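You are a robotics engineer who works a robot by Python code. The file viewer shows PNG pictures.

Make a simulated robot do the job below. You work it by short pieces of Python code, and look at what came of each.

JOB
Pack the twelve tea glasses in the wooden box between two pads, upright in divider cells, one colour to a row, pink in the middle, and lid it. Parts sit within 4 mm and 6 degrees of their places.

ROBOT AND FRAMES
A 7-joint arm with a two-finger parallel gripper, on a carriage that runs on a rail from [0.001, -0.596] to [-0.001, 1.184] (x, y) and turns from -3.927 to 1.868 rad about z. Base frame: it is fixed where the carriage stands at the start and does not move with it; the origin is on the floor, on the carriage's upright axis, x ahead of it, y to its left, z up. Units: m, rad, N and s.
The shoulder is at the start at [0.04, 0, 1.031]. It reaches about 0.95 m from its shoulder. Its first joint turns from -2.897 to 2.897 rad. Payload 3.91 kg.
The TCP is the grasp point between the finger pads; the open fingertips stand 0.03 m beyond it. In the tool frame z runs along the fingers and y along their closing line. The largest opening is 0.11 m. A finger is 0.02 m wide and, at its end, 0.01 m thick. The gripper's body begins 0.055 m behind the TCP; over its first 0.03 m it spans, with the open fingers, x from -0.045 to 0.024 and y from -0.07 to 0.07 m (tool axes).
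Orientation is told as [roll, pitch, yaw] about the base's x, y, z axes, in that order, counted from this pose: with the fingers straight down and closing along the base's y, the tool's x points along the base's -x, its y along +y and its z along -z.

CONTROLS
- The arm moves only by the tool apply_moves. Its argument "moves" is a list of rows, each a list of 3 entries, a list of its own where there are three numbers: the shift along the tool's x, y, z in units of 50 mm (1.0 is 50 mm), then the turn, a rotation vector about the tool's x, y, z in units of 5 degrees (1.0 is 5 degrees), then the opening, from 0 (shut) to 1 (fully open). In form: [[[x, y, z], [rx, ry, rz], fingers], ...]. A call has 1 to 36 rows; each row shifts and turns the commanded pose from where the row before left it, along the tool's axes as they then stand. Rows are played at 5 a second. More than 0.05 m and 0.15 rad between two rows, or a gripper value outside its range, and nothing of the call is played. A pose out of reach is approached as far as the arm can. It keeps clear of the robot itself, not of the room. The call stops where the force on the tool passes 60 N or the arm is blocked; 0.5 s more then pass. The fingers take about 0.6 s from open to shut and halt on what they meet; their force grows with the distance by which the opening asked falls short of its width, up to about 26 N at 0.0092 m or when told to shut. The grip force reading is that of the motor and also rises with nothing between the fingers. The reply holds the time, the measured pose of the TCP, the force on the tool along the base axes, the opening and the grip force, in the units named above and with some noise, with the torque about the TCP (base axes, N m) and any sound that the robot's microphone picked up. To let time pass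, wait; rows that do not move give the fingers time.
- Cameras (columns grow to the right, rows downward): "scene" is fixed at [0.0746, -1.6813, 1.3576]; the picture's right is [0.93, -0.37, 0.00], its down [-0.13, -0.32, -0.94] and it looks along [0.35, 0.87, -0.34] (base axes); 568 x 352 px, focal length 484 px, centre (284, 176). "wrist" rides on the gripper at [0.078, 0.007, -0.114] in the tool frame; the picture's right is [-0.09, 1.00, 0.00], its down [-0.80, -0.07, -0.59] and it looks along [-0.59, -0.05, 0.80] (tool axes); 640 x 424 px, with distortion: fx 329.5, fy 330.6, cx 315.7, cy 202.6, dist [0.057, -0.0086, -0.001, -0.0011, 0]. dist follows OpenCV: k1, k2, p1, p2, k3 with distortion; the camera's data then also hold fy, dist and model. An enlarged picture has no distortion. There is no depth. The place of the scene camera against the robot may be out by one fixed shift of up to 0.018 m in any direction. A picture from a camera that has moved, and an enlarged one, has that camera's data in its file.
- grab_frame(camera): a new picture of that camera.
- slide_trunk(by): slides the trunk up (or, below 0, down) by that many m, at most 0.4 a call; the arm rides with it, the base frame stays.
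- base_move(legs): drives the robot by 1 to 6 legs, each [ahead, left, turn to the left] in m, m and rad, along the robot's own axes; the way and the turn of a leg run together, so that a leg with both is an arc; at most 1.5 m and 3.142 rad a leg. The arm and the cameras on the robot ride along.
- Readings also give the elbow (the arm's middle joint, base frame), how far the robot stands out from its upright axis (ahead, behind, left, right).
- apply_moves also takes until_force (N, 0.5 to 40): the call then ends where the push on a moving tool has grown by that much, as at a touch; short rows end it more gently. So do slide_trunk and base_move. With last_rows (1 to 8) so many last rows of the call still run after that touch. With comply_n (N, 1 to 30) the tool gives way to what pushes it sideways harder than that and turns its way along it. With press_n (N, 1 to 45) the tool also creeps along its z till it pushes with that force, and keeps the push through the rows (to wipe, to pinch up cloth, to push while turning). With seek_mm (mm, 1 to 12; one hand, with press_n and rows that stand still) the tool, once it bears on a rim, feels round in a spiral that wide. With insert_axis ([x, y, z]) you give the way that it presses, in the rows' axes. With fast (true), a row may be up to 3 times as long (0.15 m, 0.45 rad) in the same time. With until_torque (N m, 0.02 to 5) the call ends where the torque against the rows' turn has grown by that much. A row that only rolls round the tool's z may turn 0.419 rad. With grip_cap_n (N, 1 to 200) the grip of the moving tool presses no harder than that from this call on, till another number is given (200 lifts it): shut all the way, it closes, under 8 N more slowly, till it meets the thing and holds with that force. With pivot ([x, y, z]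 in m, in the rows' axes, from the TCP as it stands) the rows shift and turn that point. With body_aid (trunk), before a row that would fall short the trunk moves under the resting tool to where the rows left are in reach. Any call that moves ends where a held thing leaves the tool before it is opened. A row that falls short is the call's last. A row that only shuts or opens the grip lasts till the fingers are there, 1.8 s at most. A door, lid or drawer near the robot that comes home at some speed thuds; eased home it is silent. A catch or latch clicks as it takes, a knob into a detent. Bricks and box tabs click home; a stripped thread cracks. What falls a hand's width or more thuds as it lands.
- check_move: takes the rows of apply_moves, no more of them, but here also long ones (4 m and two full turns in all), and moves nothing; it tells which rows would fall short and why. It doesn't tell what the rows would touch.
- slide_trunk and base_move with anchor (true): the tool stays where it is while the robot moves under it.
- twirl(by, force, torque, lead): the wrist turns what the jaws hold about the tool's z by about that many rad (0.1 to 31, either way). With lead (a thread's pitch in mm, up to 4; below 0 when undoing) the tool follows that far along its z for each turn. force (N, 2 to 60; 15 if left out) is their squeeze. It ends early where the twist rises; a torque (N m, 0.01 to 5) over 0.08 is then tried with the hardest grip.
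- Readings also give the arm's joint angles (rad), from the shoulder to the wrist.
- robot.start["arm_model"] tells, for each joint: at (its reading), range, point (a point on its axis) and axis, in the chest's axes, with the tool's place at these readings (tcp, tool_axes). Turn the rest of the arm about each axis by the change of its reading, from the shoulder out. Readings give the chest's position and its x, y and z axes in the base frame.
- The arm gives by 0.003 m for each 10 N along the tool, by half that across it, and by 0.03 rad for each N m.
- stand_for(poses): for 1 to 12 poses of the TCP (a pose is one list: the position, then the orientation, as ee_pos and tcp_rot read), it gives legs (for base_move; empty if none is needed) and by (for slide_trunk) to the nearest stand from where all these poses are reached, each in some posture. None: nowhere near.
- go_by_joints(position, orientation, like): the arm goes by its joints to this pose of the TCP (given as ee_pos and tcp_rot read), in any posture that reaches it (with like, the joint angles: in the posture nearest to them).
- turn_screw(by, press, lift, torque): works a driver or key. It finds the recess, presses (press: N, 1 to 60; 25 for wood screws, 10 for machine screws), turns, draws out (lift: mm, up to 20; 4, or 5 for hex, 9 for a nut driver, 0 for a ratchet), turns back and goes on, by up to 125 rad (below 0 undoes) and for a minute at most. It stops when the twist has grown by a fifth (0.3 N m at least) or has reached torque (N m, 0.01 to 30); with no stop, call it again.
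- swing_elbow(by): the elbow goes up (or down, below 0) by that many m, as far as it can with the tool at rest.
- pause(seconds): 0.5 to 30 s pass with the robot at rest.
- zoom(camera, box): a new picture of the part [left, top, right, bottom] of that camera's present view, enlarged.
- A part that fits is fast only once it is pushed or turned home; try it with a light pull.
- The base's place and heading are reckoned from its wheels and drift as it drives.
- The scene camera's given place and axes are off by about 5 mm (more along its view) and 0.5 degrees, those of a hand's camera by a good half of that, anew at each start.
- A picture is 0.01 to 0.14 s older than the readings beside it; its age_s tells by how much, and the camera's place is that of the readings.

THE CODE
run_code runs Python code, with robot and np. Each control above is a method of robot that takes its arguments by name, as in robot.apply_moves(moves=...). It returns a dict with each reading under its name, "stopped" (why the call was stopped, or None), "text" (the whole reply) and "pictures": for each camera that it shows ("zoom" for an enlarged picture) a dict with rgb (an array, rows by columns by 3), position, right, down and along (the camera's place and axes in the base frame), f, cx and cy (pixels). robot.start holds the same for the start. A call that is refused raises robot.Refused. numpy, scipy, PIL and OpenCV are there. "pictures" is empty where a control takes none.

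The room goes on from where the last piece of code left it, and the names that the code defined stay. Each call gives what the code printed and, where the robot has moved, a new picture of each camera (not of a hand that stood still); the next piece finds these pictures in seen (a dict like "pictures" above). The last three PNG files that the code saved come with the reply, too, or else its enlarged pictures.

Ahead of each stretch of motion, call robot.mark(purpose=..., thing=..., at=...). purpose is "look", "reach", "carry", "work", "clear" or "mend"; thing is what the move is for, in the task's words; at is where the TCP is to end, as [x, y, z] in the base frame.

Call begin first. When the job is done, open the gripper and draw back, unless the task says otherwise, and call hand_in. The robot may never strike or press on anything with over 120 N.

Request:
begin()

```text
The code runs in /workdir/runs/start0.
time: 0.0
ee_pos: [0.0195, -0.425, 1.0866]
tcp_rot: [-0.001, -0.001, -0.001]
contact_force: [-0.3, 0.1, -0.4]
wrist_torque: [-0.06, 0.01, 0.01]
gripper_width: 0.1102
grip_force: 0.0
joint angles: [1.564, 0.117, -0.058, 1.876, 0.007, 1.15, -1.625]
elbow: [0.0394, -0.0824, 1.4027]
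trunk travel left (down, up): [-0.476, 0.114]
robot x, y, heading: [-0.0021, -0.0008, -0.003]
stands out: [0.209, 0.209, 1.394, 0.806]
chest position: [-0.0015, 0.0004, 1.0303]
chest axes: [[1.0, 0.0, 0.0], [0.0, 1.0, 0.0], [0.0, 0.0, 1.0]]
at 0 s; pictures: scene, wrist
```

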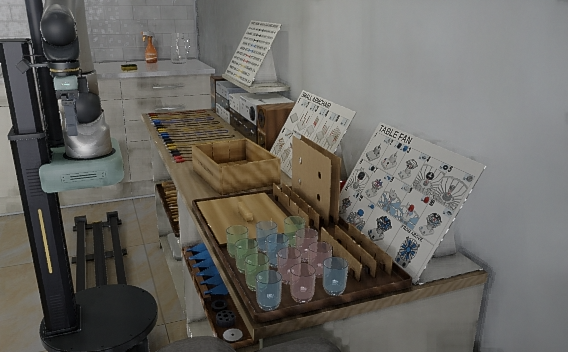

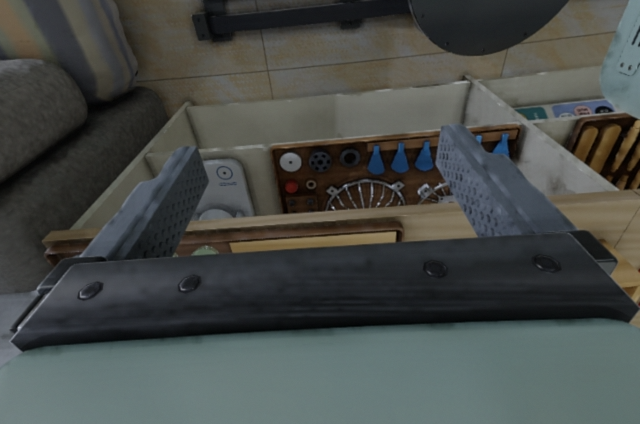

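```python
import json
print(robot.start.keys())
print(robot.start['text'])
print(json.dumps(robot.start['arm_model'],default=lambda o:np.array(o).tolist()))
for k,v in robot.start['pictures'].items():
    print(k,{a:(b if a!='rgb' else b.shape) for a,b in v.items()})
from PIL import Image
def save(p,n): Image.fromarray(np.array(p['rgb']).astype(np.uint8)).save(n)
z1=robot.zoom(camera='scene',box=[180,120,420,340])
print(z1['text'])
print({a:(b if a!='rgb' else b.shape) for a,b in z1['pictures']['zoom'].items()})
z2=robot.zoom(camera='scene',box=[185,120,305,210])
z3=robot.zoom(camera='scene',box=[270,120,410,290])
```

```text
dict_keys(['stopped', 'text', 'time', 'ee_pos', 'tcp_rot', 'contact_force', 'wrist_torque', 'gripper_width', 'grip_force', 'joint angles', 'elbow', 'trunk travel left (down, up)', 'robot x, y, heading', 'stands out', 'chest position', 'chest axes', 'pictures', 'arm_model'])
time: 0.0
ee_pos: [0.0195, -0.425, 1.0866]
tcp_rot: [-0.001, -0.001, -0.001]
contact_force: [-0.3, 0.1, -0.4]
wrist_torque: [-0.06, 0.01, 0.01]
gripper_width: 0.1102
grip_force: 0.0
joint angles: [1.564, 0.117, -0.058, 1.876, 0.007, 1.15, -1.625]
elbow: [0.0394, -0.0824, 1.4027]
trunk travel left (down, up): [-0.476, 0.114]
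robot x, y, heading: [-0.0021, -0.0008, -0.003]
stands out: [0.209, 0.209, 1.394, 0.806]
chest position: [-0.0015, 0.0004, 1.0303]
chest axes: [[1.0, 0.0, 0.0], [0.0, 1.0, 0.0], [0.0, 0.0, 1.0]]
{"at": [1.56347, 0.11641, -0.05812, 1.87588, 0.00733, 1.14947, -1.6242], "range": [[-2.86234, 2.86234], [-1.46608, 2.05949], [-2.56563, 2.56563], [0.03491, 2.56563], [-2.86234, 2.86234], [-2.00713, 2.00713], [-3.00197, 3.00197]], "point": [[0.04, 0.0, -0.16], [0.04, 0.0, 0.0], [0.0401, -0.0132, 0.1132], [0.0384, -0.0816, 0.373], [0.0322, -0.2021, 0.3604], [0.0203, -0.4251, 0.2603], [0.0203, -0.4251, 0.1903]], "axis": [[0.0, 0.0, -1.0], [1.0, 0.0072, 0.0], [0.0008, -0.1162, 0.9932], [0.9987, -0.0505, -0.0068], [-0.0488, -0.9113, -0.4089], [0.9986, -0.0535, 0.0], [0.0, 0.0, -1.0]], "slides": [false, false, false, false, false, false, false], "tcp": [0.0203, -0.4251, 0.0553], "tool_axes": [[-1.0, 0.0001, 0.0], [0.0001, 1.0, 0.0], [0.0, 0.0, -1.0]]}
scene {'position': array([ 0.0746, -1.6813,  1.3576]), 'right': array([ 0.9301, -0.3673,  0.    ]), 'down': array([-0.1256, -0.3181, -0.9397]), 'along': array([ 0.3452,  0.874 , -0.342 ]), 'f': 483.6, 'cx': 284.0, 'cy': 176.0, 'age_s': 0.055, 'rgb': (352, 568, 3)}
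wrist {'position': array([-0.0573, -0.4184,  1.1991]), 'right': array([ 0.0888,  0.996 , -0.001 ]), 'down': array([ 0.8008, -0.0708,  0.5948]), 'along': array([ 0.5924, -0.0535, -0.8039]), 'f': 329.5, 'cx': 315.7, 'cy': 202.6, 'fy': 330.6, 'dist': array([ 0.057 , -0.0086, -0.001 , -0.0011,  0.    ]), 'model': 'radial', 'age_s': 0.026, 'rgb': (424, 640, 3)}
1.60 times; it has an f, cx and cy of its own
{'position': array([ 0.0746, -1.6813,  1.3576]), 'right': array([ 0.9301, -0.3673,  0.    ]), 'down': array([-0.1256, -0.3181, -0.9397]), 'along': array([ 0.3452,  0.874 , -0.342 ]), 'f': 773.7, 'cx': 258.4, 'cy': 89.6, 'age_s': 0.055, 'rgb': (352, 568, 3)}
at 0 s; pictures: 002_zoom.png, 003_zoom.png, 004_zoom.png
```

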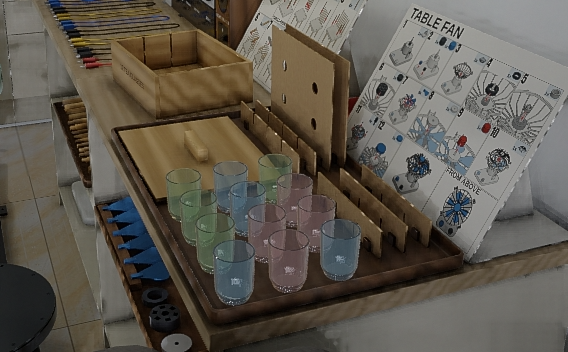

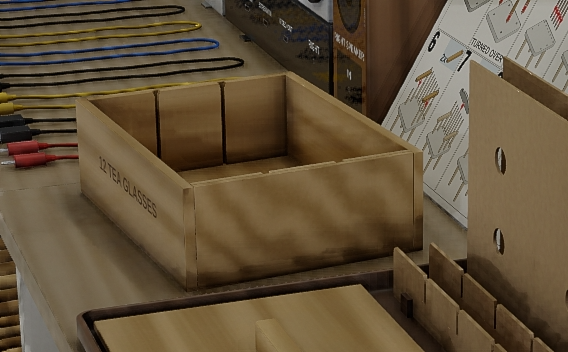

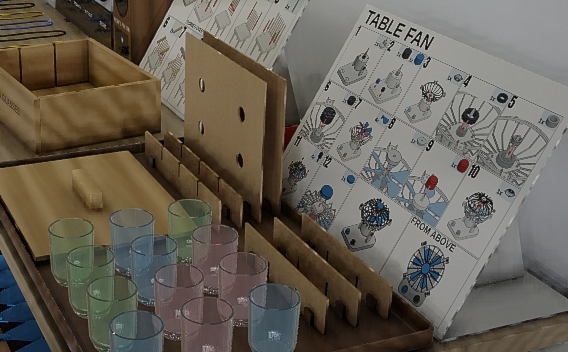

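```python
Z={}
def zoom(name,cam,box,up=2):
    z=robot.zoom(camera=cam,box=box)['pictures']['zoom']
    Z[name]=z
    im=Image.fromarray(np.array(z['rgb']).astype(np.uint8))
    if up!=1: im=im.resize((im.width*up,im.height*up),Image.BICUBIC)
    im.save(name+'.png')
    return z
zoom('a','scene',[265,128,360,228])
zoom('b','scene',[305,215,415,290])
zoom('c','scene',[218,208,358,315])
```

```text
at 0 s; pictures: a.png, b.png, c.png
```

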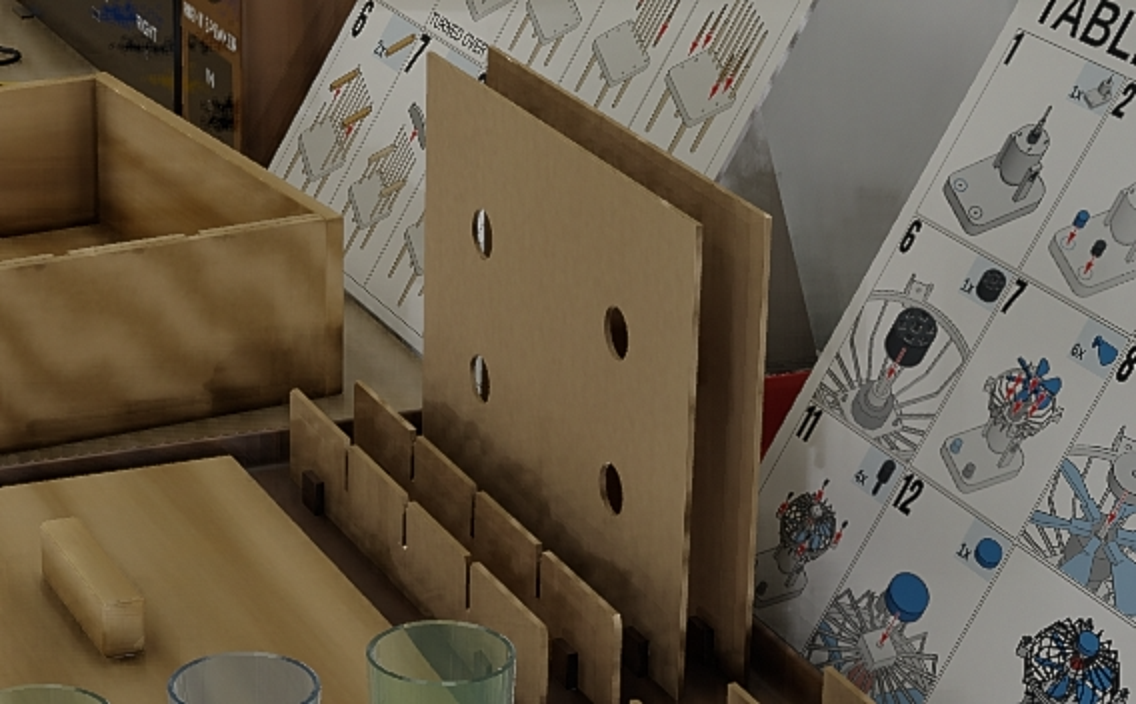

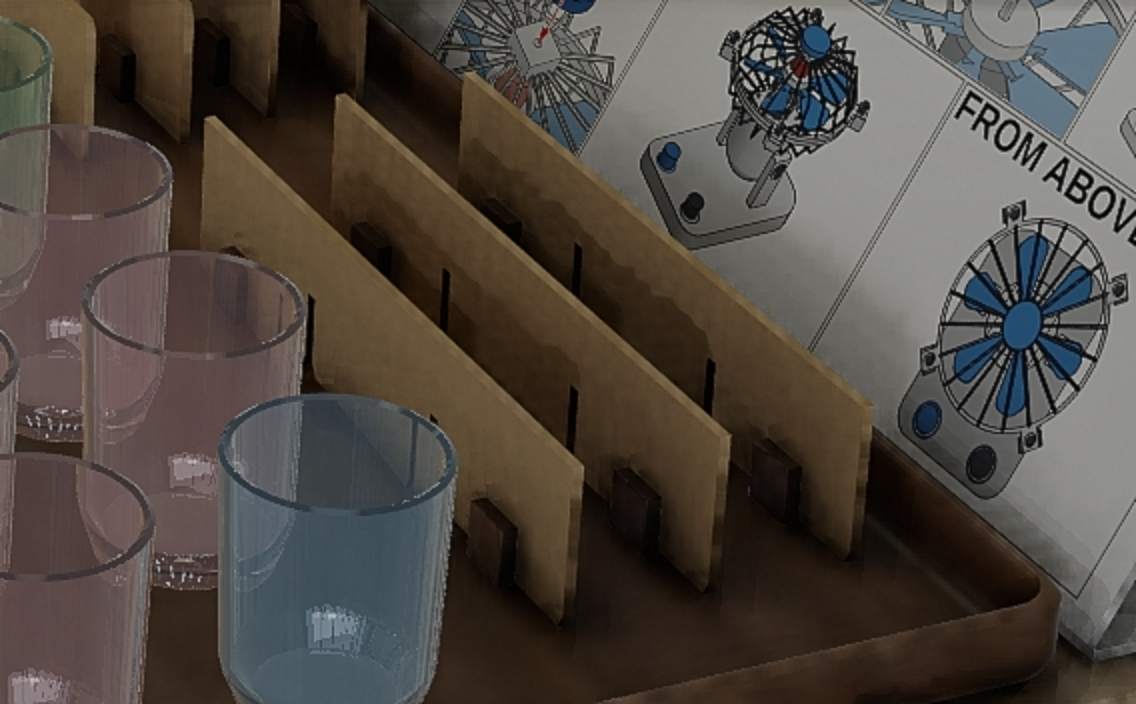

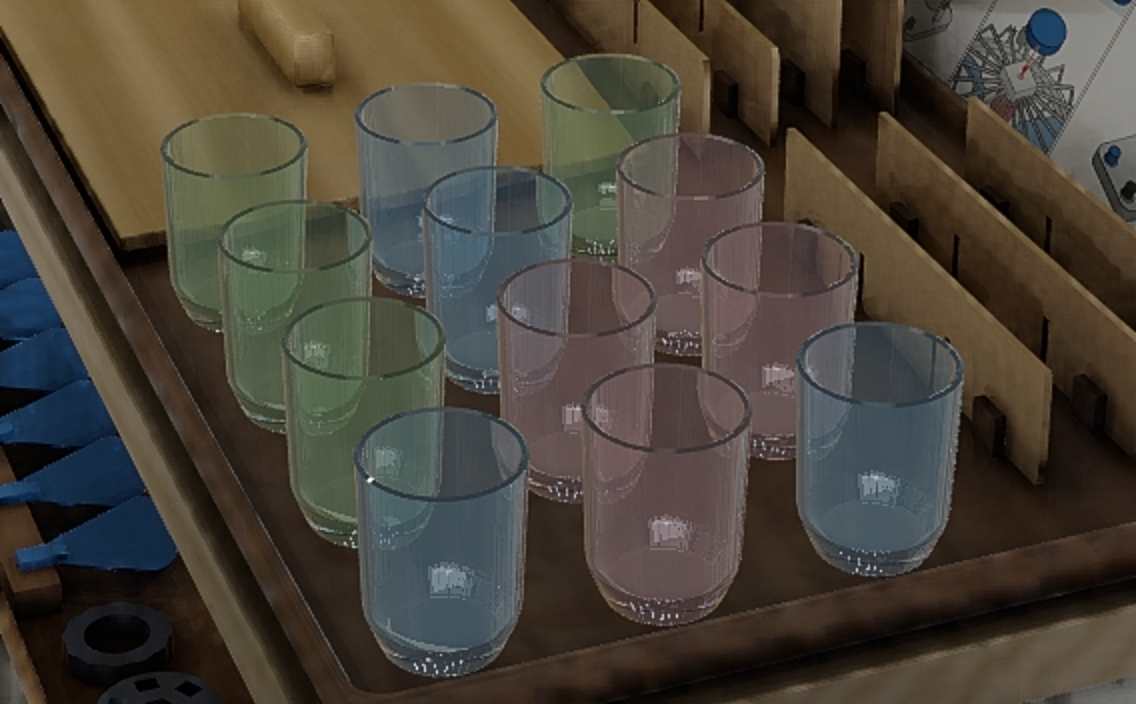

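```python
zoom('d','scene',[186,130,286,200])
zoom('e','scene',[186,180,306,250])
zoom('f','wrist',[30,150,430,290])
```

```text
at 0 s; pictures: d.png, e.png, f.png
```

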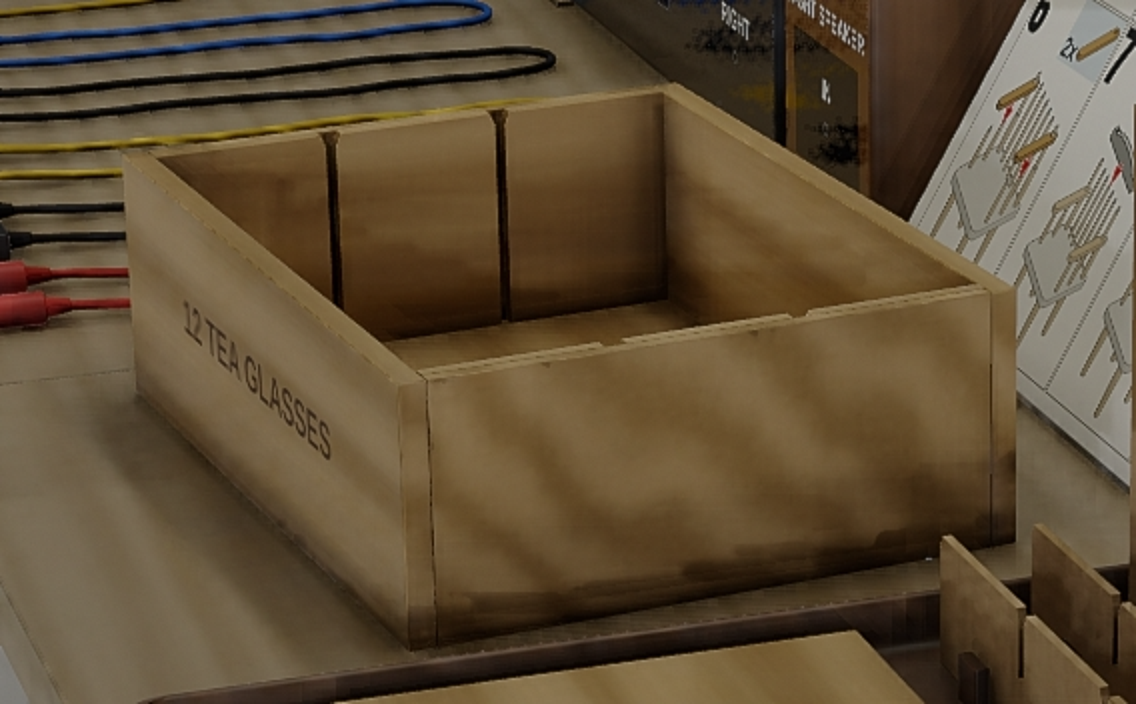

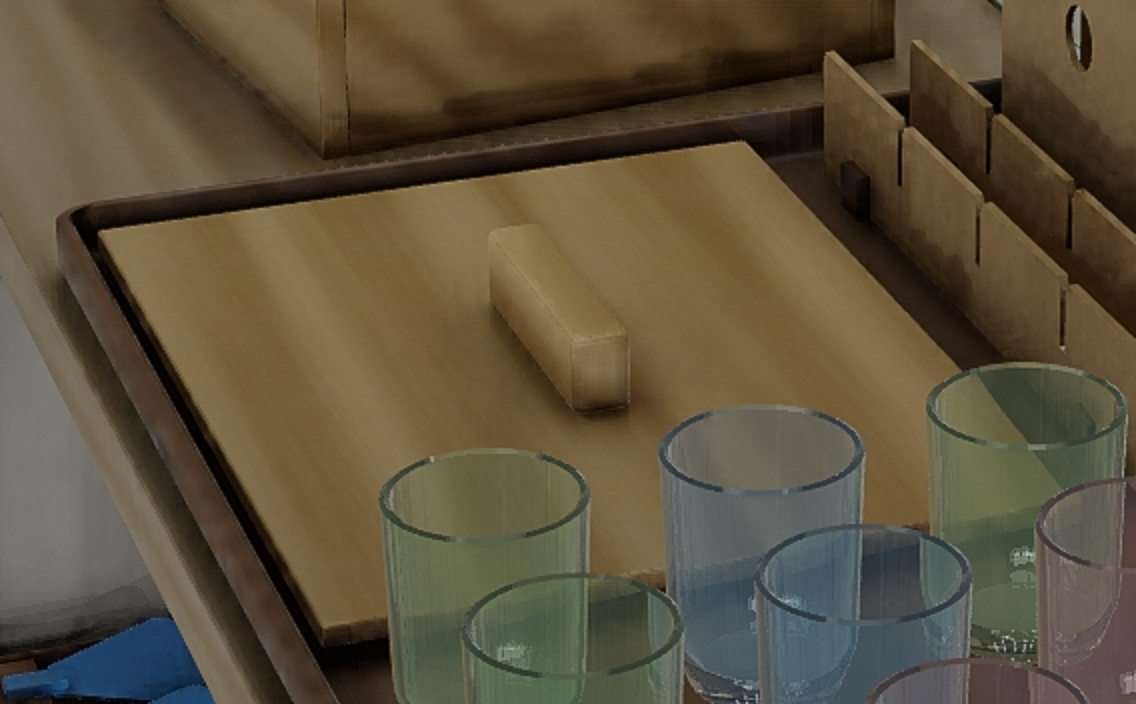

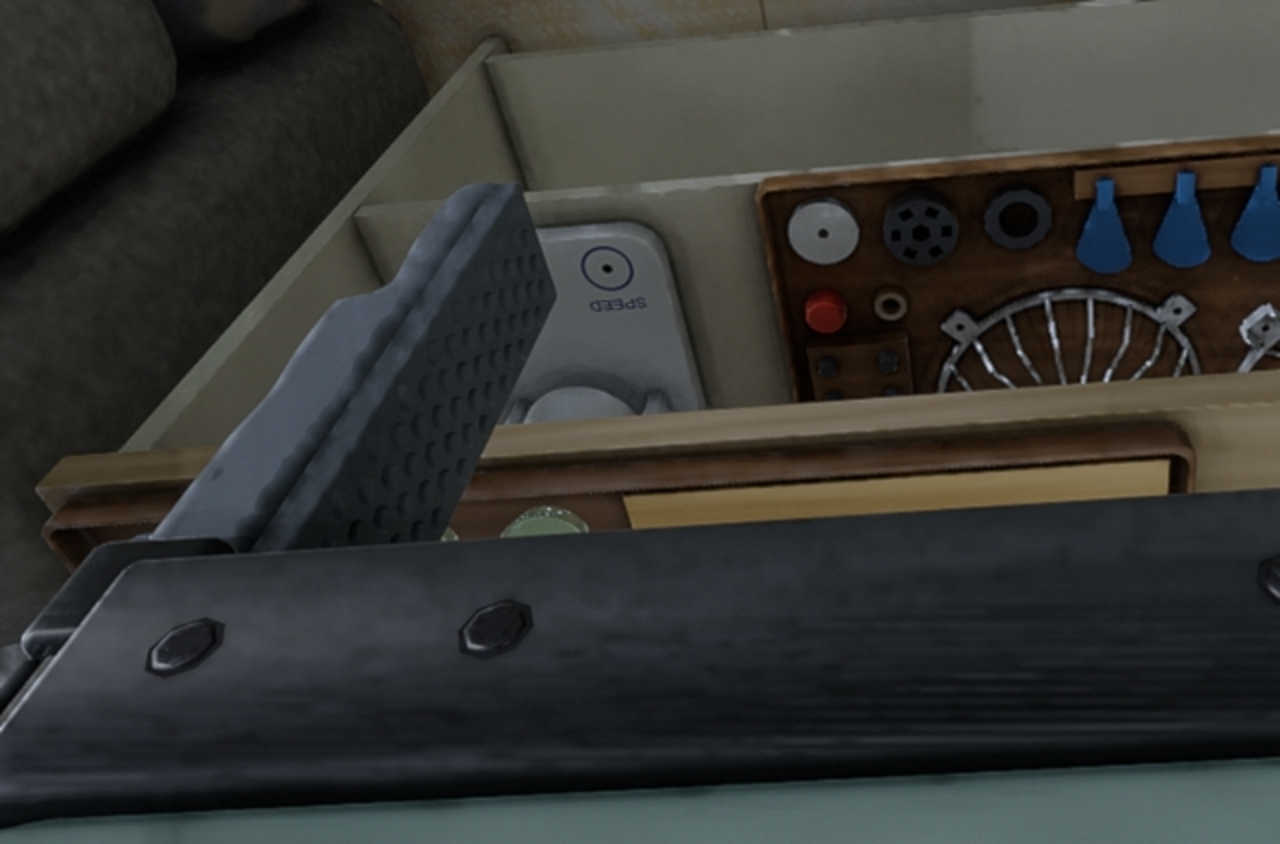

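```python
import cv2
def ray(p,u,v,up=1):
    # u,v in pixels of the (upscaled) picture
    u=(u+0.5)/up-0.5 if False else u/up; v=v/up
    if 'dist' in p and p.get('dist') is not None and np.any(np.array(p['dist'])!=0):
        K=np.array([[p['f'],0,p['cx']],[0,p.get('fy',p['f']),p['cy']],[0,0,1.]])
        x,y=cv2.undistortPoints(np.array([[[u,v]]],float),K,np.array(p['dist'],float))[0,0]
    else:
        x=(u-p['cx'])/p['f']; y=(v-p['cy'])/p.get('fy',p['f'])
    d=x*np.array(p['right'])+y*np.array(p['down'])+np.array(p['along'])
    return np.array(p['position'],float),d/np.linalg.norm(d)
def tri(rays):
    A=np.zeros((3,3));b=np.zeros(3)
    for o,d in rays:
        M=np.eye(3)-np.outer(d,d);A+=M;b+=M@o
    X=np.linalg.solve(A,b)
    return X,[round(float(np.linalg.norm(np.cross(X-o,d))),4) for o,d in rays]
def hit(r,z,ax=2):
    o,d=r; return o+d*(z-o[ax])/d[ax]
np.set_printoptions(precision=4,suppress=True,linewidth=160)
print({a:(b if a!='rgb' else b.shape) for a,b in Z['f'].items()})
print(tri([ray(Z['e'],100,232,2),ray(Z['f'],1170,459,2)]))
print(tri([ray(Z['e'],322,628,2),ray(Z['f'],623,494,2)]))
```

```text
{'position': array([-0.0573, -0.4184,  1.1991]), 'right': array([ 0.0888,  0.996 , -0.001 ]), 'down': array([ 0.8008, -0.0708,  0.5948]), 'along': array([ 0.5924, -0.0535, -0.8039]), 'f': 542.3, 'cx': 452.8, 'cy': 182.8, 'age_s': 0.026, 'rgb': (422, 640, 3)}
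(array([ 0.3264, -0.3155,  0.7759]), [0.0001, 0.0001])
(array([ 0.3258, -0.604 ,  0.7756]), [0.0004, 0.0004])
at 0 s; pictures: none, as the robot has not moved
```

```python
def vert(r,xy):
    o,d=r; t=np.dot(np.array(xy[:2])-o[:2],d[:2])/np.dot(d[:2],d[:2]); return o+t*d
print('lid',[hit(ray(Z['e'],u,v,2),0.7757) for u,v in [(100,232),(322,628),(745,141)]])
print('handle', [hit(ray(Z['e'],u,v,2),0.7757) for u,v in [(573,413),(630,405),(490,305)]])
h=hit(ray(Z['e'],573,413,2),0.7757); print(vert(ray(Z['e'],570,343,2),h))
for zt in (0.75,0.755):
    b=[hit(ray(Z['d'],u,v,2),zt) for u,v in [(137,395),(411,650),(1016,541)]]
    t=[vert(ray(Z['d'],u,v,2),bb) for (u,v),bb in zip([(121,151),(397,384),(1017,287)],b)]
    print(zt,b,t)
    zt2=np.mean([x[2] for x in t])
    print([hit(ray(Z['d'],u,v,2),zt2) for u,v in [(121,151),(397,384),(1017,287),(672,83),(331,134),(499,112),(612,341),(797,314)]])
zf=0.757
b=hit(ray(Z['b'],563,625,2),zf);t=vert(ray(Z['b'],572,470,2),b);print('short',b,t)
print([hit(ray(Z['b'],u,v,2),t[2]) for u,v in [(210,117),(578,468),(342,95),(724,436),(470,74),(868,407)]])
b=hit(ray(Z['a'],680,702,2),zf);t=vert(ray(Z['a'],697,224,2),b);print('pad',b,t)
print([hit(ray(Z['a'],u,v,2),t[2]) for u,v in [(428,52),(697,224),(490,46),(765,219)]])
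print('holes',[hit(ray(Z['a'],u,v,2),b[0],0) for u,v in [(481,233),(480,378),(616,333),(611,488),(481,208),(481,259),(428,52)]])
b=hit(ray(Z['c'],440,660,2),zf);t=vert(ray(Z['c'],442,452,2),b);print('glass',b,t,hit(ray(Z['c'],355,452,2),t[2]),hit(ray(Z['c'],529,452,2),t[2]))
G=[(442,452),(364,337),(295,235),(234,146),(667,407),(577,297),(498,200),(426,113),(881,362),(780,259),(691,166),(610,82)]
for g in G: print(hit(ray(Z['c'],*g,2),t[2]))
```

```text
lid [array([ 0.3265, -0.315 ,  0.7757]), array([ 0.3253, -0.6047,  0.7757]), array([ 0.5465, -0.3175,  0.7757])]
handle [array([ 0.428 , -0.5013,  0.7757]), array([ 0.4453, -0.5023,  0.7757]), array([ 0.4273, -0.4171,  0.7757])]
[ 0.4277 -0.5013  0.7984]
0.75 [array([0.3926, 0.0688, 0.75  ]), array([ 0.4248, -0.2193,  0.75  ]), array([ 0.6471, -0.1987,  0.75  ])] [array([0.3929, 0.0687, 0.8464]), array([ 0.4245, -0.2192,  0.843 ]), array([ 0.6476, -0.1989,  0.8433])]
[array([0.3942, 0.0761, 0.8442]), array([ 0.4236, -0.2227,  0.8442]), array([ 0.6466, -0.2014,  0.8442]), array([0.6145, 0.091 , 0.8442]), array([0.4728, 0.0696, 0.8442]), array([0.5402, 0.0757, 0.8442]), array([ 0.5008, -0.2063,  0.8442]), array([ 0.567 , -0.2018,  0.8442])]
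0.755 [array([0.39  , 0.0544, 0.755 ]), array([ 0.4219, -0.2313,  0.755 ]), array([ 0.6424, -0.2109,  0.755 ])] [array([0.3902, 0.0543, 0.8506]), array([ 0.4216, -0.2312,  0.8472]), array([ 0.6429, -0.2111,  0.8476])]
[array([0.3916, 0.0616, 0.8484]), array([ 0.4208, -0.2347,  0.8484]), array([ 0.6419, -0.2136,  0.8484]), array([0.6101, 0.0764, 0.8484]), array([0.4695, 0.0552, 0.8484]), array([0.5363, 0.0612, 0.8484]), array([ 0.4973, -0.2185,  0.8484]), array([ 0.563 , -0.2139,  0.8484])]
short [ 0.5827 -0.8611  0.757 ] [ 0.5826 -0.861   0.7997]
[array([ 0.5853, -0.6572,  0.7997]), array([ 0.5844, -0.8607,  0.7997]), array([ 0.6259, -0.6582,  0.7997]), array([ 0.6249, -0.8606,  0.7997]), array([ 0.666 , -0.6594,  0.7997]), array([ 0.6652, -0.8614,  0.7997])]
pad [ 0.6409 -0.5869  0.757 ] [ 0.641  -0.587   0.9574]
[array([ 0.641 , -0.3209,  0.9574]), array([ 0.641 , -0.587 ,  0.9574]), array([ 0.6709, -0.3216,  0.9574]), array([ 0.6678, -0.591 ,  0.9574])]
holes [array([ 0.6409, -0.3829,  0.8913]), array([ 0.6409, -0.3838,  0.8238]), array([ 0.6409, -0.52  ,  0.8909]), array([ 0.6409, -0.5192,  0.8231]), array([ 0.6409, -0.3826,  0.9027]), array([ 0.6409, -0.3833,  0.8794]), array([ 0.6409, -0.3213,  0.9575])]
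glass [ 0.3564 -0.8807  0.757 ] [ 0.3578 -0.8811  0.8324] [ 0.3329 -0.8713  0.8324] [ 0.3826 -0.891   0.8324]
[ 0.3578 -0.8811  0.8324]
[ 0.3578 -0.8058  0.8324]
[ 0.3579 -0.73    0.8324]
[ 0.3578 -0.6554  0.8324]
[ 0.4326 -0.8824  0.8324]
[ 0.4328 -0.8068  0.8324]
[ 0.4331 -0.7314  0.8324]
[ 0.433  -0.6552  0.8324]
[ 0.508  -0.8824  0.8324]
[ 0.5076 -0.8078  0.8324]
[ 0.508  -0.7322  0.8324]
[ 0.5081 -0.6555  0.8324]
at 0 s; pictures: none, as the robot has not moved
```

```python
zoom('g','scene',[25,62,120,142])
zoom('h','wrist',[60,125,240,275])
zoom('i','wrist',[410,110,600,255])
```

```text
at 0 s; pictures: g.png, h.png, i.png
```

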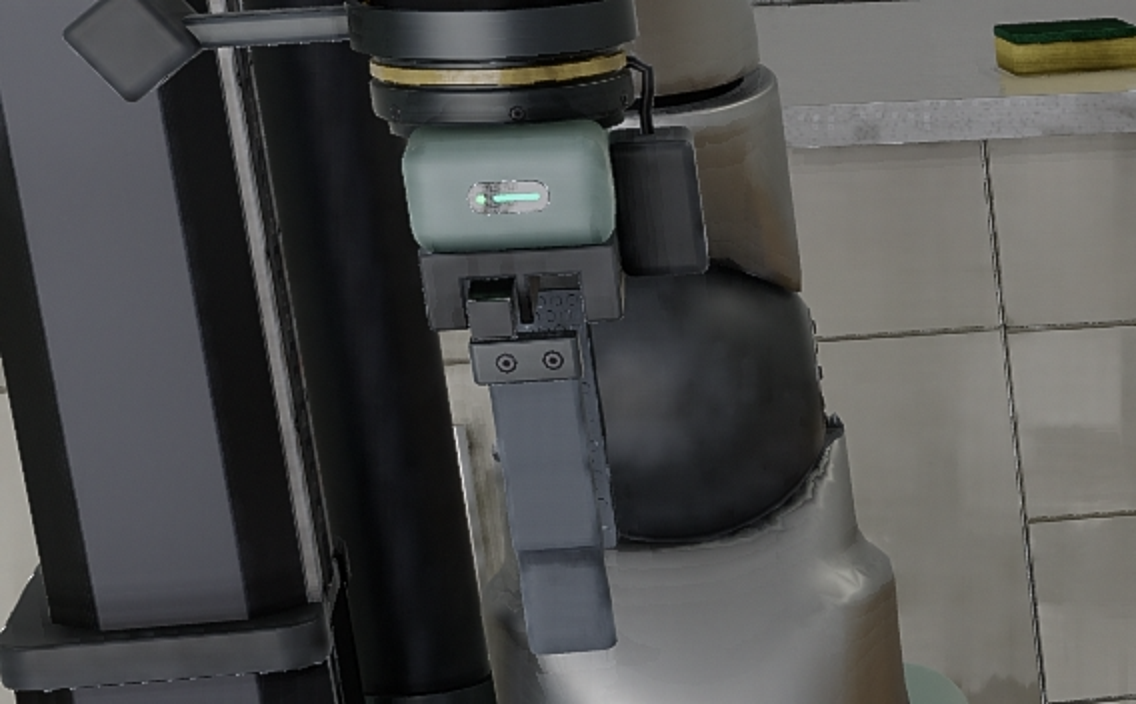

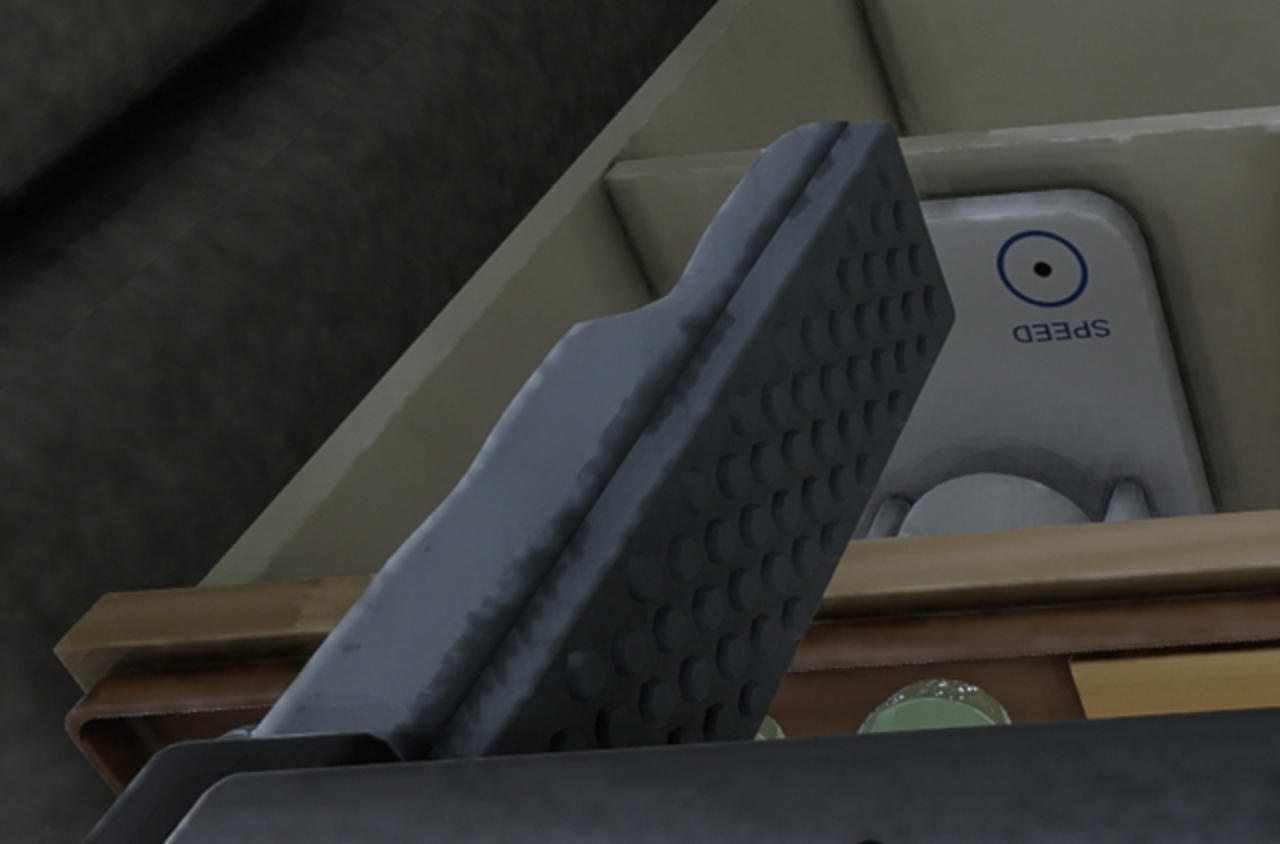

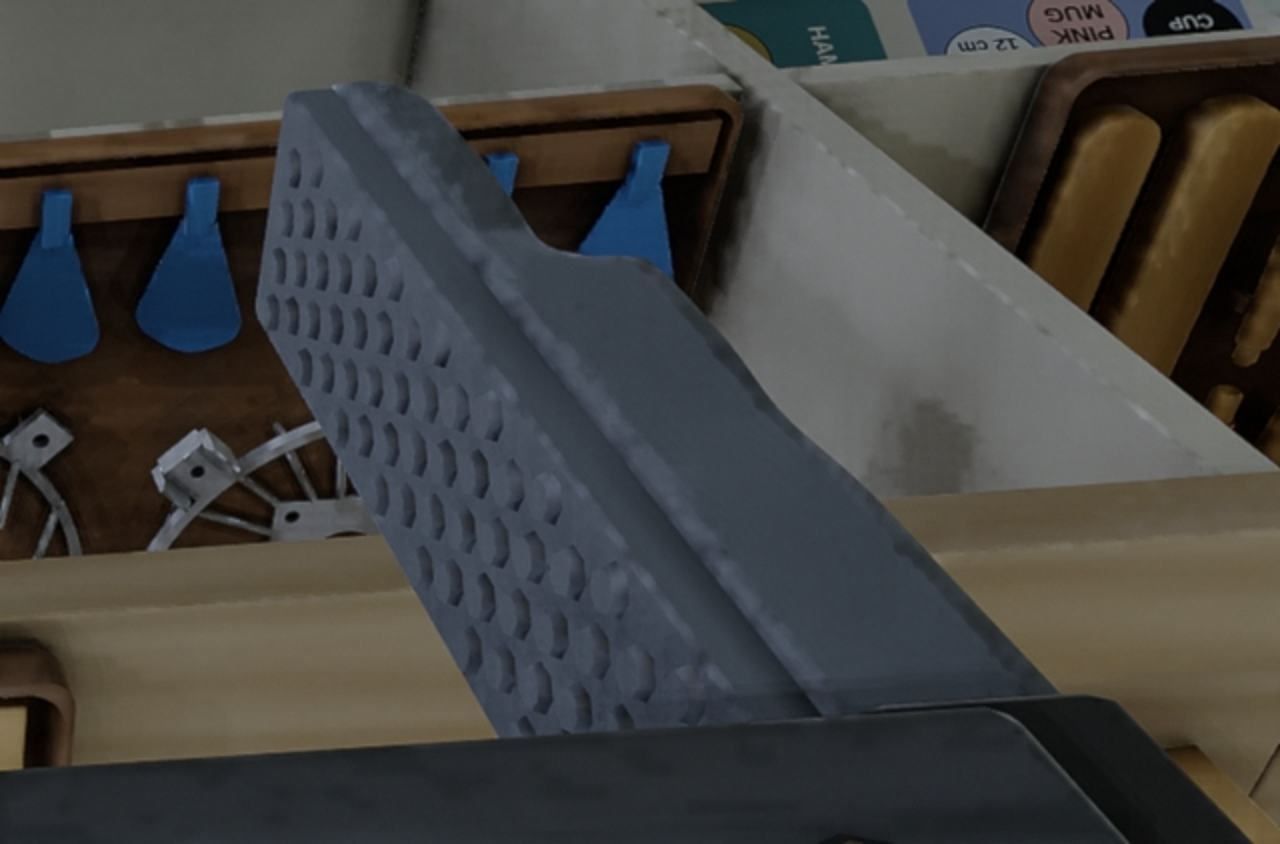

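```python
from scipy.spatial.transform import Rotation as Rot
R0=np.diag([-1.,1,-1])
def RofRPY(r): return Rot.from_euler('xyz',r).as_matrix()@R0
def RPYofR(R): return Rot.from_matrix(R@R0.T).as_euler('xyz')
s=robot.start
Rs=RofRPY(s['tcp_rot']); ps=np.array(s['ee_pos'])
def totool(r,p,R): return R.T@(r[0]-p),R.T@r[1]
w=s['pictures']['wrist']
print('cam in tool',Rs.T@(w['position']-ps),Rs.T@w['right'],Rs.T@w['down'],Rs.T@w['along'])
for n,pts in [('h',[(890,122),(848,122),(800,127),(763,152),(690,262),(668,295),(575,325),(540,365),(470,470),(380,570),(255,735),(480,755)]),('i',[(290,93),(335,88),(400,86),(440,108),(520,215),(545,248),(640,258),(700,310),(770,400),(860,480),(1058,693),(735,718)])]:
    for u,v in pts:
        print(n,(u,v),hit(totool(ray(Z[n],u,v,2),ps,Rs),0.01,0)*1000)
print(hit(totool(ray(Z['h'],956,315,2),ps,Rs),-0.01,0)*1000,hit(totool(ray(Z['i'],256,312,2),ps,Rs),-0.01,0)*1000)
```

```text
cam in tool [ 0.0767  0.0064 -0.1126] [-0.0878  0.9961  0.0001] [-0.8015 -0.0706 -0.5939] [-0.5916 -0.0521  0.8045]
h (890, 122) [ 10.     -55.4995  29.0376]
h (848, 122) [ 10.     -59.2993  29.6947]
h (800, 127) [ 10.     -63.3613  29.4821]
h (763, 152) [ 10.     -65.0931  25.3198]
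h (690, 262) [ 10.     -64.5576   7.8098]
h (668, 295) [ 10.     -64.4235   3.1666]
h (575, 325) [ 10.     -69.9907  -0.0772]
h (540, 365) [ 10.     -70.3014  -5.1138]
h (470, 470) [ 10.     -69.4943 -17.1732]
h (380, 570) [ 10.     -70.3628 -26.9314]
h (255, 735) [ 10.     -70.1772 -40.6498]
h (480, 755) [ 10.     -56.3171 -43.3007]
i (290, 93) [10.     58.1093 29.7391]
i (335, 88) [10.     61.6353 29.9803]
i (400, 86) [10.     66.4067 29.3922]
i (440, 108) [10.     67.8662 24.9939]
i (520, 215) [10.     66.9508  7.5265]
i (545, 248) [10.     66.7226  2.7888]
i (640, 258) [10.     71.905   0.5475]
i (700, 310) [10.     72.5307 -6.3708]
i (770, 400) [ 10.      71.7007 -16.7579]
i (860, 480) [ 10.      72.4412 -25.0414]
i (1058, 693) [ 10.      72.2494 -42.7816]
i (735, 718) [ 10.      57.1802 -43.0763]
[-10.     -55.8784  30.32  ] [-10.      58.173   30.3969]
at 0 s; pictures: none, as the robot has not moved
```

```python
def Rz(a): return Rot.from_euler('z',a).as_matrix()
def Rdown(yawdeg): return Rz(np.radians(yawdeg))@R0
def pose6(p,R): return [float(x) for x in list(p)+list(RPYofR(R))]
def Rtilt(yawdeg,tiltdeg,boxyaw):
    # fingers turned from straight down toward the box's far wall
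    ax=Rz(np.radians(boxyaw))@np.array([0,-1.,0])
    return Rot.from_rotvec(ax*np.radians(tiltdeg)).as_matrix()@Rdown(yawdeg)
print(Rtilt(96,62,6))
poses=[pose6([0.669,-0.455,1.05],Rdown(90)),pose6([0.665,-0.76,0.80],Rdown(90)),pose6([0.508,-0.882,0.84],Rdown(45)),pose6([0.508,-0.882,0.95],Rdown(45)),
 pose6([0.575,0.04,0.85],Rdown(51)),pose6([0.575,0.04,0.95],Rdown(51)),pose6([0.43,-0.08,0.86],Rtilt(96,62,6)),pose6([0.41,-0.08,0.88],Rtilt(96,80,6)),pose6([0.358,-0.655,0.84],Rdown(45))]
r=robot.stand_for(poses=poses);print(r)
```

```text
[[ 0.1045 -0.4669  0.8781]
 [-0.9945 -0.0491  0.0923]
 [-0.     -0.8829 -0.4695]]
{'stopped': None, 'text': 'legs: None\nby: None', 'legs': None, 'by': None, 'pictures': {}}
at 0 s; pictures: scene, wrist
```

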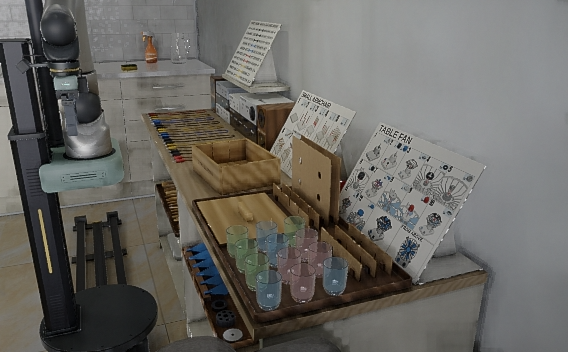

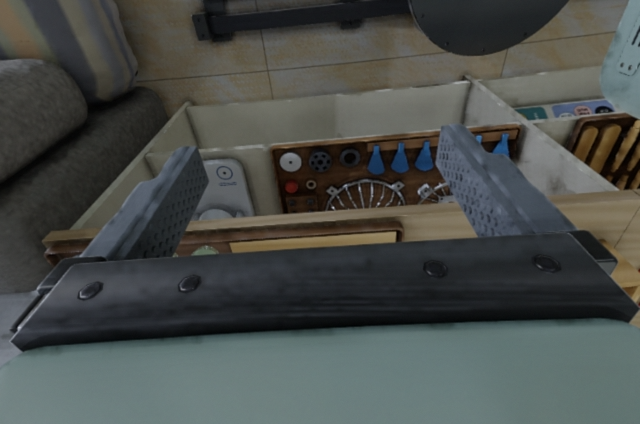

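```python
AM=robot.start['arm_model']
q_at=np.array(AM['at']);PT=np.array(AM['point']);AX=np.array(AM['axis']);AX/=np.linalg.norm(AX,axis=1)[:,None]
RNG=np.array(AM['range'])
def fk(q,full=False):
    R=np.eye(3);t=np.zeros(3);pts=[];axs=[]
    for i in range(7):
        pts.append(R@PT[i]+t);axs.append(R@AX[i])
        Ri=Rot.from_rotvec(AX[i]*(q[i]-q_at[i])).as_matrix()
        t=R@(PT[i]-Ri@PT[i])+t;R=R@Ri
    p=R@np.array(AM['tcp'])+t;Rt=R@np.array(AM['tool_axes']).T
    return (p,Rt,np.array(pts),np.array(axs)) if full else (p,Rt)
for q4 in np.arange(0.035,1.0,0.1):
    q=np.zeros(7);q[3]=q4
    _,_,pts,_=fk(q,True);print(round(q4,2),np.linalg.norm(pts[5]-pts[1]))
for i,p in enumerate(poses):
    print(i,robot.stand_for(poses=[p])['text'].replace('\n',' '))
for idx in ([0,1,2,3],[4,5,6,7],[2,4],[1,4],[0,4,5,6,7],[1,2,3,4,5],[0,1,2,3,4,5],[1,2,3,4,5,6,7]):
    print(idx,robot.stand_for(poses=[poses[i] for i in idx])['text'].replace('\n',' '))
```

```text
0.04 0.7411484280320333
0.14 0.7433538289289682
0.24 0.7437025605132738
0.34 0.7421937492670376
0.44 0.7388311745511237
0.54 0.7336232593842511
0.64 0.7265830499052445
0.74 0.7177281835989591
0.84 0.707080846413834
0.94 0.6946677189508322
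0 legs: [[0.0004, -0.3739, 0.0]] by: 0.1
1 legs: [[0.0007, -0.6007, 0.0]] by: 0.0
2 legs: [[0.0006, -0.5239, 0.0]] by: 0.0
3 legs: [[0.0006, -0.5239, 0.0]] by: 0.1
4 legs: [] by: 0.0
5 legs: [] by: 0.0
6 legs: [] by: 0.1
7 legs: [] by: 0.1
8 legs: [[0.0002, -0.1504, 0.0]] by: 0.0
[0, 1, 2, 3] legs: [[0.0006, -0.5239, 0.0]] by: 0.1
[4, 5, 6, 7] legs: [] by: 0.1
[2, 4] legs: [[0.0004, -0.3739, 0.0]] by: 0.0
[1, 4] legs: None by: None
[0, 4, 5, 6, 7] legs: [[0.0003, -0.2239, 0.0]] by: 0.1
[1, 2, 3, 4, 5] legs: None by: None
[0, 1, 2, 3, 4, 5] legs: None by: None
[1, 2, 3, 4, 5, 6, 7] legs: None by: None
at 0 s; pictures: scene, wrist
```

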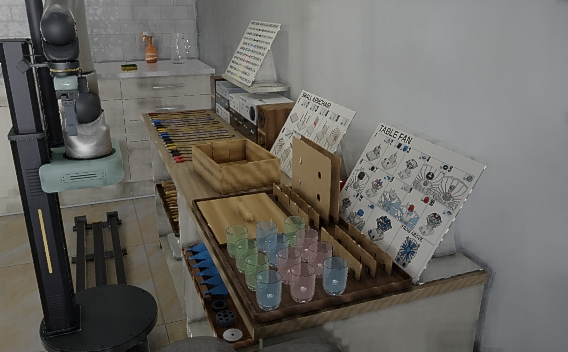

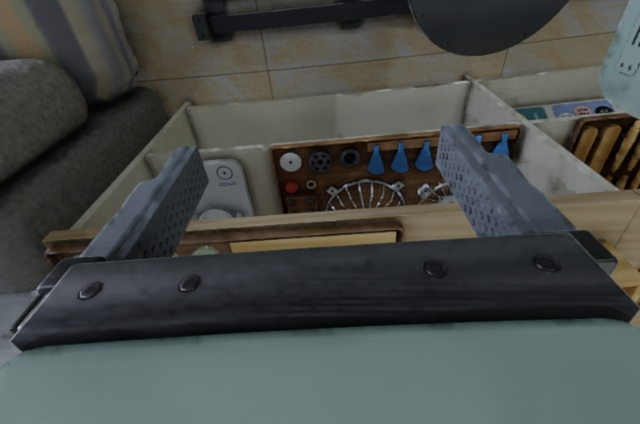

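```python
def rows_from(p0,R0_,seq):
    rows=[];p=np.array(p0,float);R=R0_
    for (q,Q,g) in seq:
        d=R.T@(np.array(q)-p);w=Rot.from_matrix(R.T@Q).as_rotvec()
        rows.append([[float(x) for x in d/0.05],[float(x) for x in w/np.radians(5)],float(g)])
        p=np.array(q,float);R=Q
    return rows
for name,P,yaw in [('short',[0.665,-0.76,0.80],90),('short up',[0.665,-0.76,0.88],90),('glass',[0.508,-0.882,0.84],45),('glass up',[0.508,-0.882,0.95],45),('cell',[0.575,0.04,0.85],51),('cell up',[0.575,0.04,0.96],51),('pad up',[0.669,-0.455,1.06],90)]:
    for by in (-0.39,-0.41,-0.43):
        Pq=np.array(P)-[0,by,0]
        rows=rows_from(ps,Rs,[([0.45,-0.3,1.05],Rdown(45),1),(Pq,Rdown(yaw),1)])
        r=robot.check_move(moves=rows)
        print(name,by,round(np.linalg.norm(Pq+[0,0,0.205]-np.array([0.0385,0,1.03])),3),r['text'].replace('\n',' | '))
```

```text
short -0.39 0.728 every row is in reach
short -0.41 0.718 every row is in reach
short -0.43 0.709 every row is in reach
short up -0.39 0.73 every row is in reach
short up -0.41 0.72 every row is in reach
short up -0.43 0.71 every row is in reach
glass -0.39 0.68 every row is in reach
glass -0.41 0.666 every row is in reach
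glass -0.43 0.652 every row is in reach
glass up -0.39 0.691 every row is in reach
glass up -0.41 0.677 every row is in reach
glass up -0.43 0.664 every row is in reach
cell -0.39 0.688 every row is in reach
cell -0.41 0.701 every row is in reach
cell -0.43 0.714 every row is in reach
cell up -0.39 0.701 every row is in reach
cell up -0.41 0.713 every row is in reach
cell up -0.43 0.726 every row is in reach
pad up -0.39 0.676 every row is in reach
pad up -0.41 0.674 every row is in reach
pad up -0.43 0.673 every row is in reach
at 0 s; pictures: scene, wrist
```

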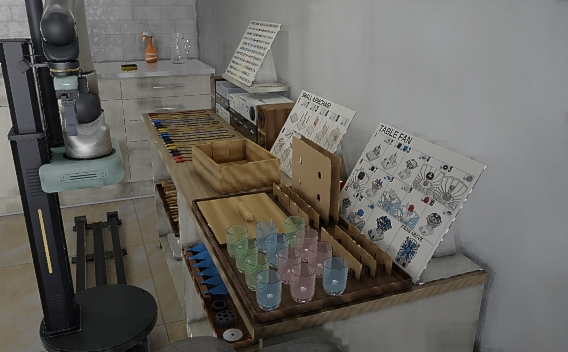

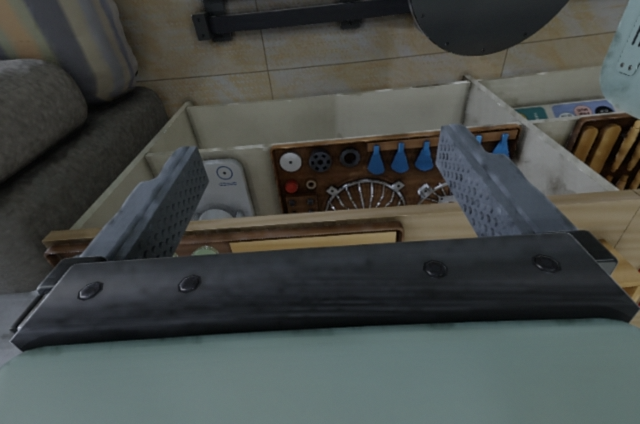

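```python
o=np.array([0,0.42,0])
for t,P in [(62,[0.43,-0.08,0.86]),(80,[0.41,-0.08,0.88])]:
    seq=[([0.45,-0.3,1.1],Rdown(45),1),(np.array([0.64,-0.455,1.0])+o,Rdown(90),1),(np.array([0.58,-0.25,1.1])+o,Rtilt(93,20,3),1),(np.array([0.45,-0.08,1.0])+o,Rtilt(96,t-5,6),1),(np.array(P)+o,Rtilt(96,t,6),1),(np.array([0.44,-0.08,0.9])+o,Rtilt(96,20,6),1)]
    print(robot.check_move(moves=rows_from(ps,Rs,seq))['text'])
```

```text
every row is in reach
every row is in reach
at 0 s; pictures: scene, wrist
```

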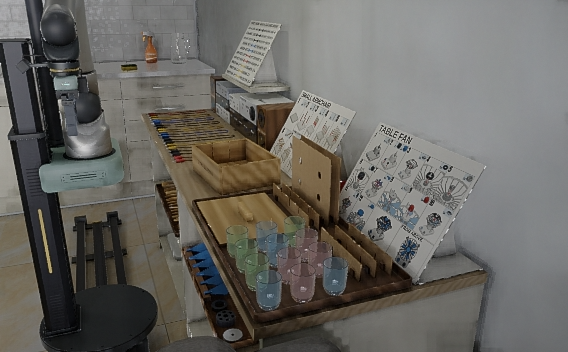

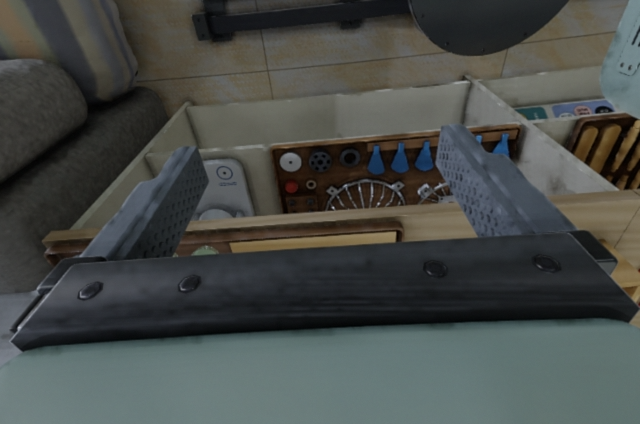

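```python
ST={}
LOG=[]
def upd(r):
    ST['p']=np.array(r['ee_pos']);ST['R']=RofRPY(r['tcp_rot']);ST['r']=r
    return r
def brief(r):
    print('t',r['time'],'p',np.array(r['ee_pos']),'rpy',np.degrees(r['tcp_rot']).round(2),'F',r['contact_force'],'T',r['wrist_torque'],'w',r['gripper_width'],'gf',r['grip_force'],'stopped',r['stopped'])
    for l in r['text'].split('\n'):
        if not l.startswith(('time','ee_pos','tcp_rot','contact_force','wrist_torque','gripper_width','grip_force','elbow','stands out','chest','robot x','trunk')): print('   ',l)
def W(p,R=None,g=None,r=0.0,v=0.24): return dict(p=np.array(p,float),R=R,g=g,r=r,v=v)
def plan(wps,p0,Rr,g0,acc=0.6,wmax=0.68):
    X=[np.r_[p0,0,0,0,g0]];Rl=Rr;gl=g0
    for w in wps:
        Rl=w['R'] if w['R'] is not None else Rl; gl=w['g'] if w['g'] is not None else gl
        X.append(np.r_[w['p'],Rot.from_matrix(Rl@Rr.T).as_rotvec(),gl])
    X=np.array(X);n=len(wps)
    L=[max(np.linalg.norm(X[i+1,:3]-X[i,:3]),1e-6) for i in range(n)]
    S=[X[0]];V=[wps[0]['v']];cur=X[0]
    for i in range(n):
        r=wps[i]['r'] if i<n-1 else 0
        if r>0:
            a=X[i+1]+(X[i]-X[i+1])*min(r/L[i],0.5 if (i>0 and wps[i-1]['r']>0) else 1.0)
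            b=X[i+1]+(X[i+2]-X[i+1])*min(r/L[i+1],0.5 if (i<n-2 and wps[i+1]['r']>0) else 1.0)
        else: a=b=X[i+1]
        for t in np.linspace(0,1,61)[1:]: S.append(cur+(a-cur)*t);V.append(wps[i]['v'])
        if r>0:
            for t in np.linspace(0,1,41)[1:]: S.append((1-t)**2*a+2*t*(1-t)*X[i+1]+t*t*b);V.append(max(wps[i]['v'],wps[i+1]['v']))
        cur=b
    S=np.array(S);V=np.array(V)
    d=np.diff(S,axis=0)
    dp=np.linalg.norm(d[:,:3],axis=1);dr=np.linalg.norm(d[:,3:6],axis=1)
    ds=np.maximum(np.maximum(dp,dr*0.24/wmax),1e-9)
    vm=np.minimum(0.24,V[1:]*ds/np.maximum(dp,1e-12))
    v=np.r_[0.02,vm];v[-1]=min(v[-1],0.02)
    for i in range(1,len(v)): v[i]=min(v[i],np.sqrt(v[i-1]**2+2*acc*ds[i-1]))
    for i in range(len(v)-2,-1,-1): v[i]=min(v[i],np.sqrt(v[i+1]**2+2*acc*ds[i]))
    T=np.r_[0,np.cumsum(ds/(0.5*(v[1:]+v[:-1])))]
    N=max(1,int(np.ceil(T[-1]/0.2)));out=[]
    for t in np.linspace(0,T[-1],N+1)[1:]:
        x=np.array([np.interp(t,T,S[:,k]) for k in range(7)])
        out.append((x[:3],Rot.from_rotvec(x[3:6]).as_matrix()@Rr,float(np.clip(x[6],0,1))))
    return out
def play(seq,start=None,quiet=False,**kw):
    p0,Rr=start if start is not None else (ST['p'],ST['R'])
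    rows=rows_from(p0,Rr,seq)
    assert len(rows)<=36,len(rows)
    r=robot.apply_moves(moves=rows,**kw);upd(r);ST['g']=seq[-1][2];ST['cp']=np.array(seq[-1][0]);ST['cR']=seq[-1][1]
    LOG.append(r)
    if not quiet:
        brief(r);print('    rows',len(rows),'err mm',((ST['p']-ST['cp'])*1000).round(1),'deg',np.degrees(Rot.from_matrix(ST['R']@ST['cR'].T).as_rotvec()).round(2))
    return r
def go(wps,tail=(),**kw):
    seq=plan(wps,ST['p'],ST['R'],ST['g'])
    for g in tail: seq.append((seq[-1][0],seq[-1][1],g))
    return play(seq,**kw)
PIC={}
def grab(name,cam='wrist',up=2,show=True):
    r=robot.grab_frame(camera=cam);p=r['pictures'][cam];p['tcp']=(ST['p'].copy(),ST['R'].copy());PIC[name]=p
    if show:
        im=Image.fromarray(np.array(p['rgb']).astype(np.uint8));im.resize((im.width*up,im.height*up),Image.BICUBIC).save(name+'.png')
    return p
ST['g']=1.0
robot.mark(purpose='reach',thing='bottom pad',at=[0.641,-0.454,0.967])
r=upd(robot.base_move(legs=[[0,-0.42,0]]));print(r['text'])
go([W([0.33,-0.70,1.09],Rdown(40),0.6)])
grab('w1')
```

```text
time: 2.7
ee_pos: [0.0173, -0.8415, 1.0868]
tcp_rot: [0.0, -0.001, -0.008]
contact_force: [-0.5, 0.7, -0.9]
wrist_torque: [0.01, 0.02, -0.01]
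gripper_width: 0.1102
grip_force: 0.0
joint angles: [1.564, 0.117, -0.058, 1.876, 0.007, 1.15, -1.625]
elbow: [0.0384, -0.5, 1.4052]
trunk travel left (down, up): [-0.476, 0.114]
robot x, y, heading: [0.0036, -0.4186, -0.007]
stands out: [0.209, 0.209, 1.811, 0.495]
chest position: [0.0006, -0.4175, 1.0323]
chest axes: [[1.0, -0.0073, 0.0], [0.0073, 1.0, 0.0002], [0.0, -0.0002, 1.0]]
t 5.4 p [ 0.3303 -0.701   1.0884] rpy [ 0.29 -0.06 40.16] F [0.6, -0.6, 0.0] T [-0.01, -0.01, 0.0] w 0.0658 gf 0.1 stopped None
    joint angles: [1.058, 0.07, 0.304, 1.93, -0.023, 1.148, -1.456]
    joints allow a turn about the tool's z of: [4.363, -1.571]
    rows 9 err mm [ 0.3 -1.  -1.6] deg [0.26 0.14 0.16]
at 5 s; pictures: scene, wrist, w1.png
```

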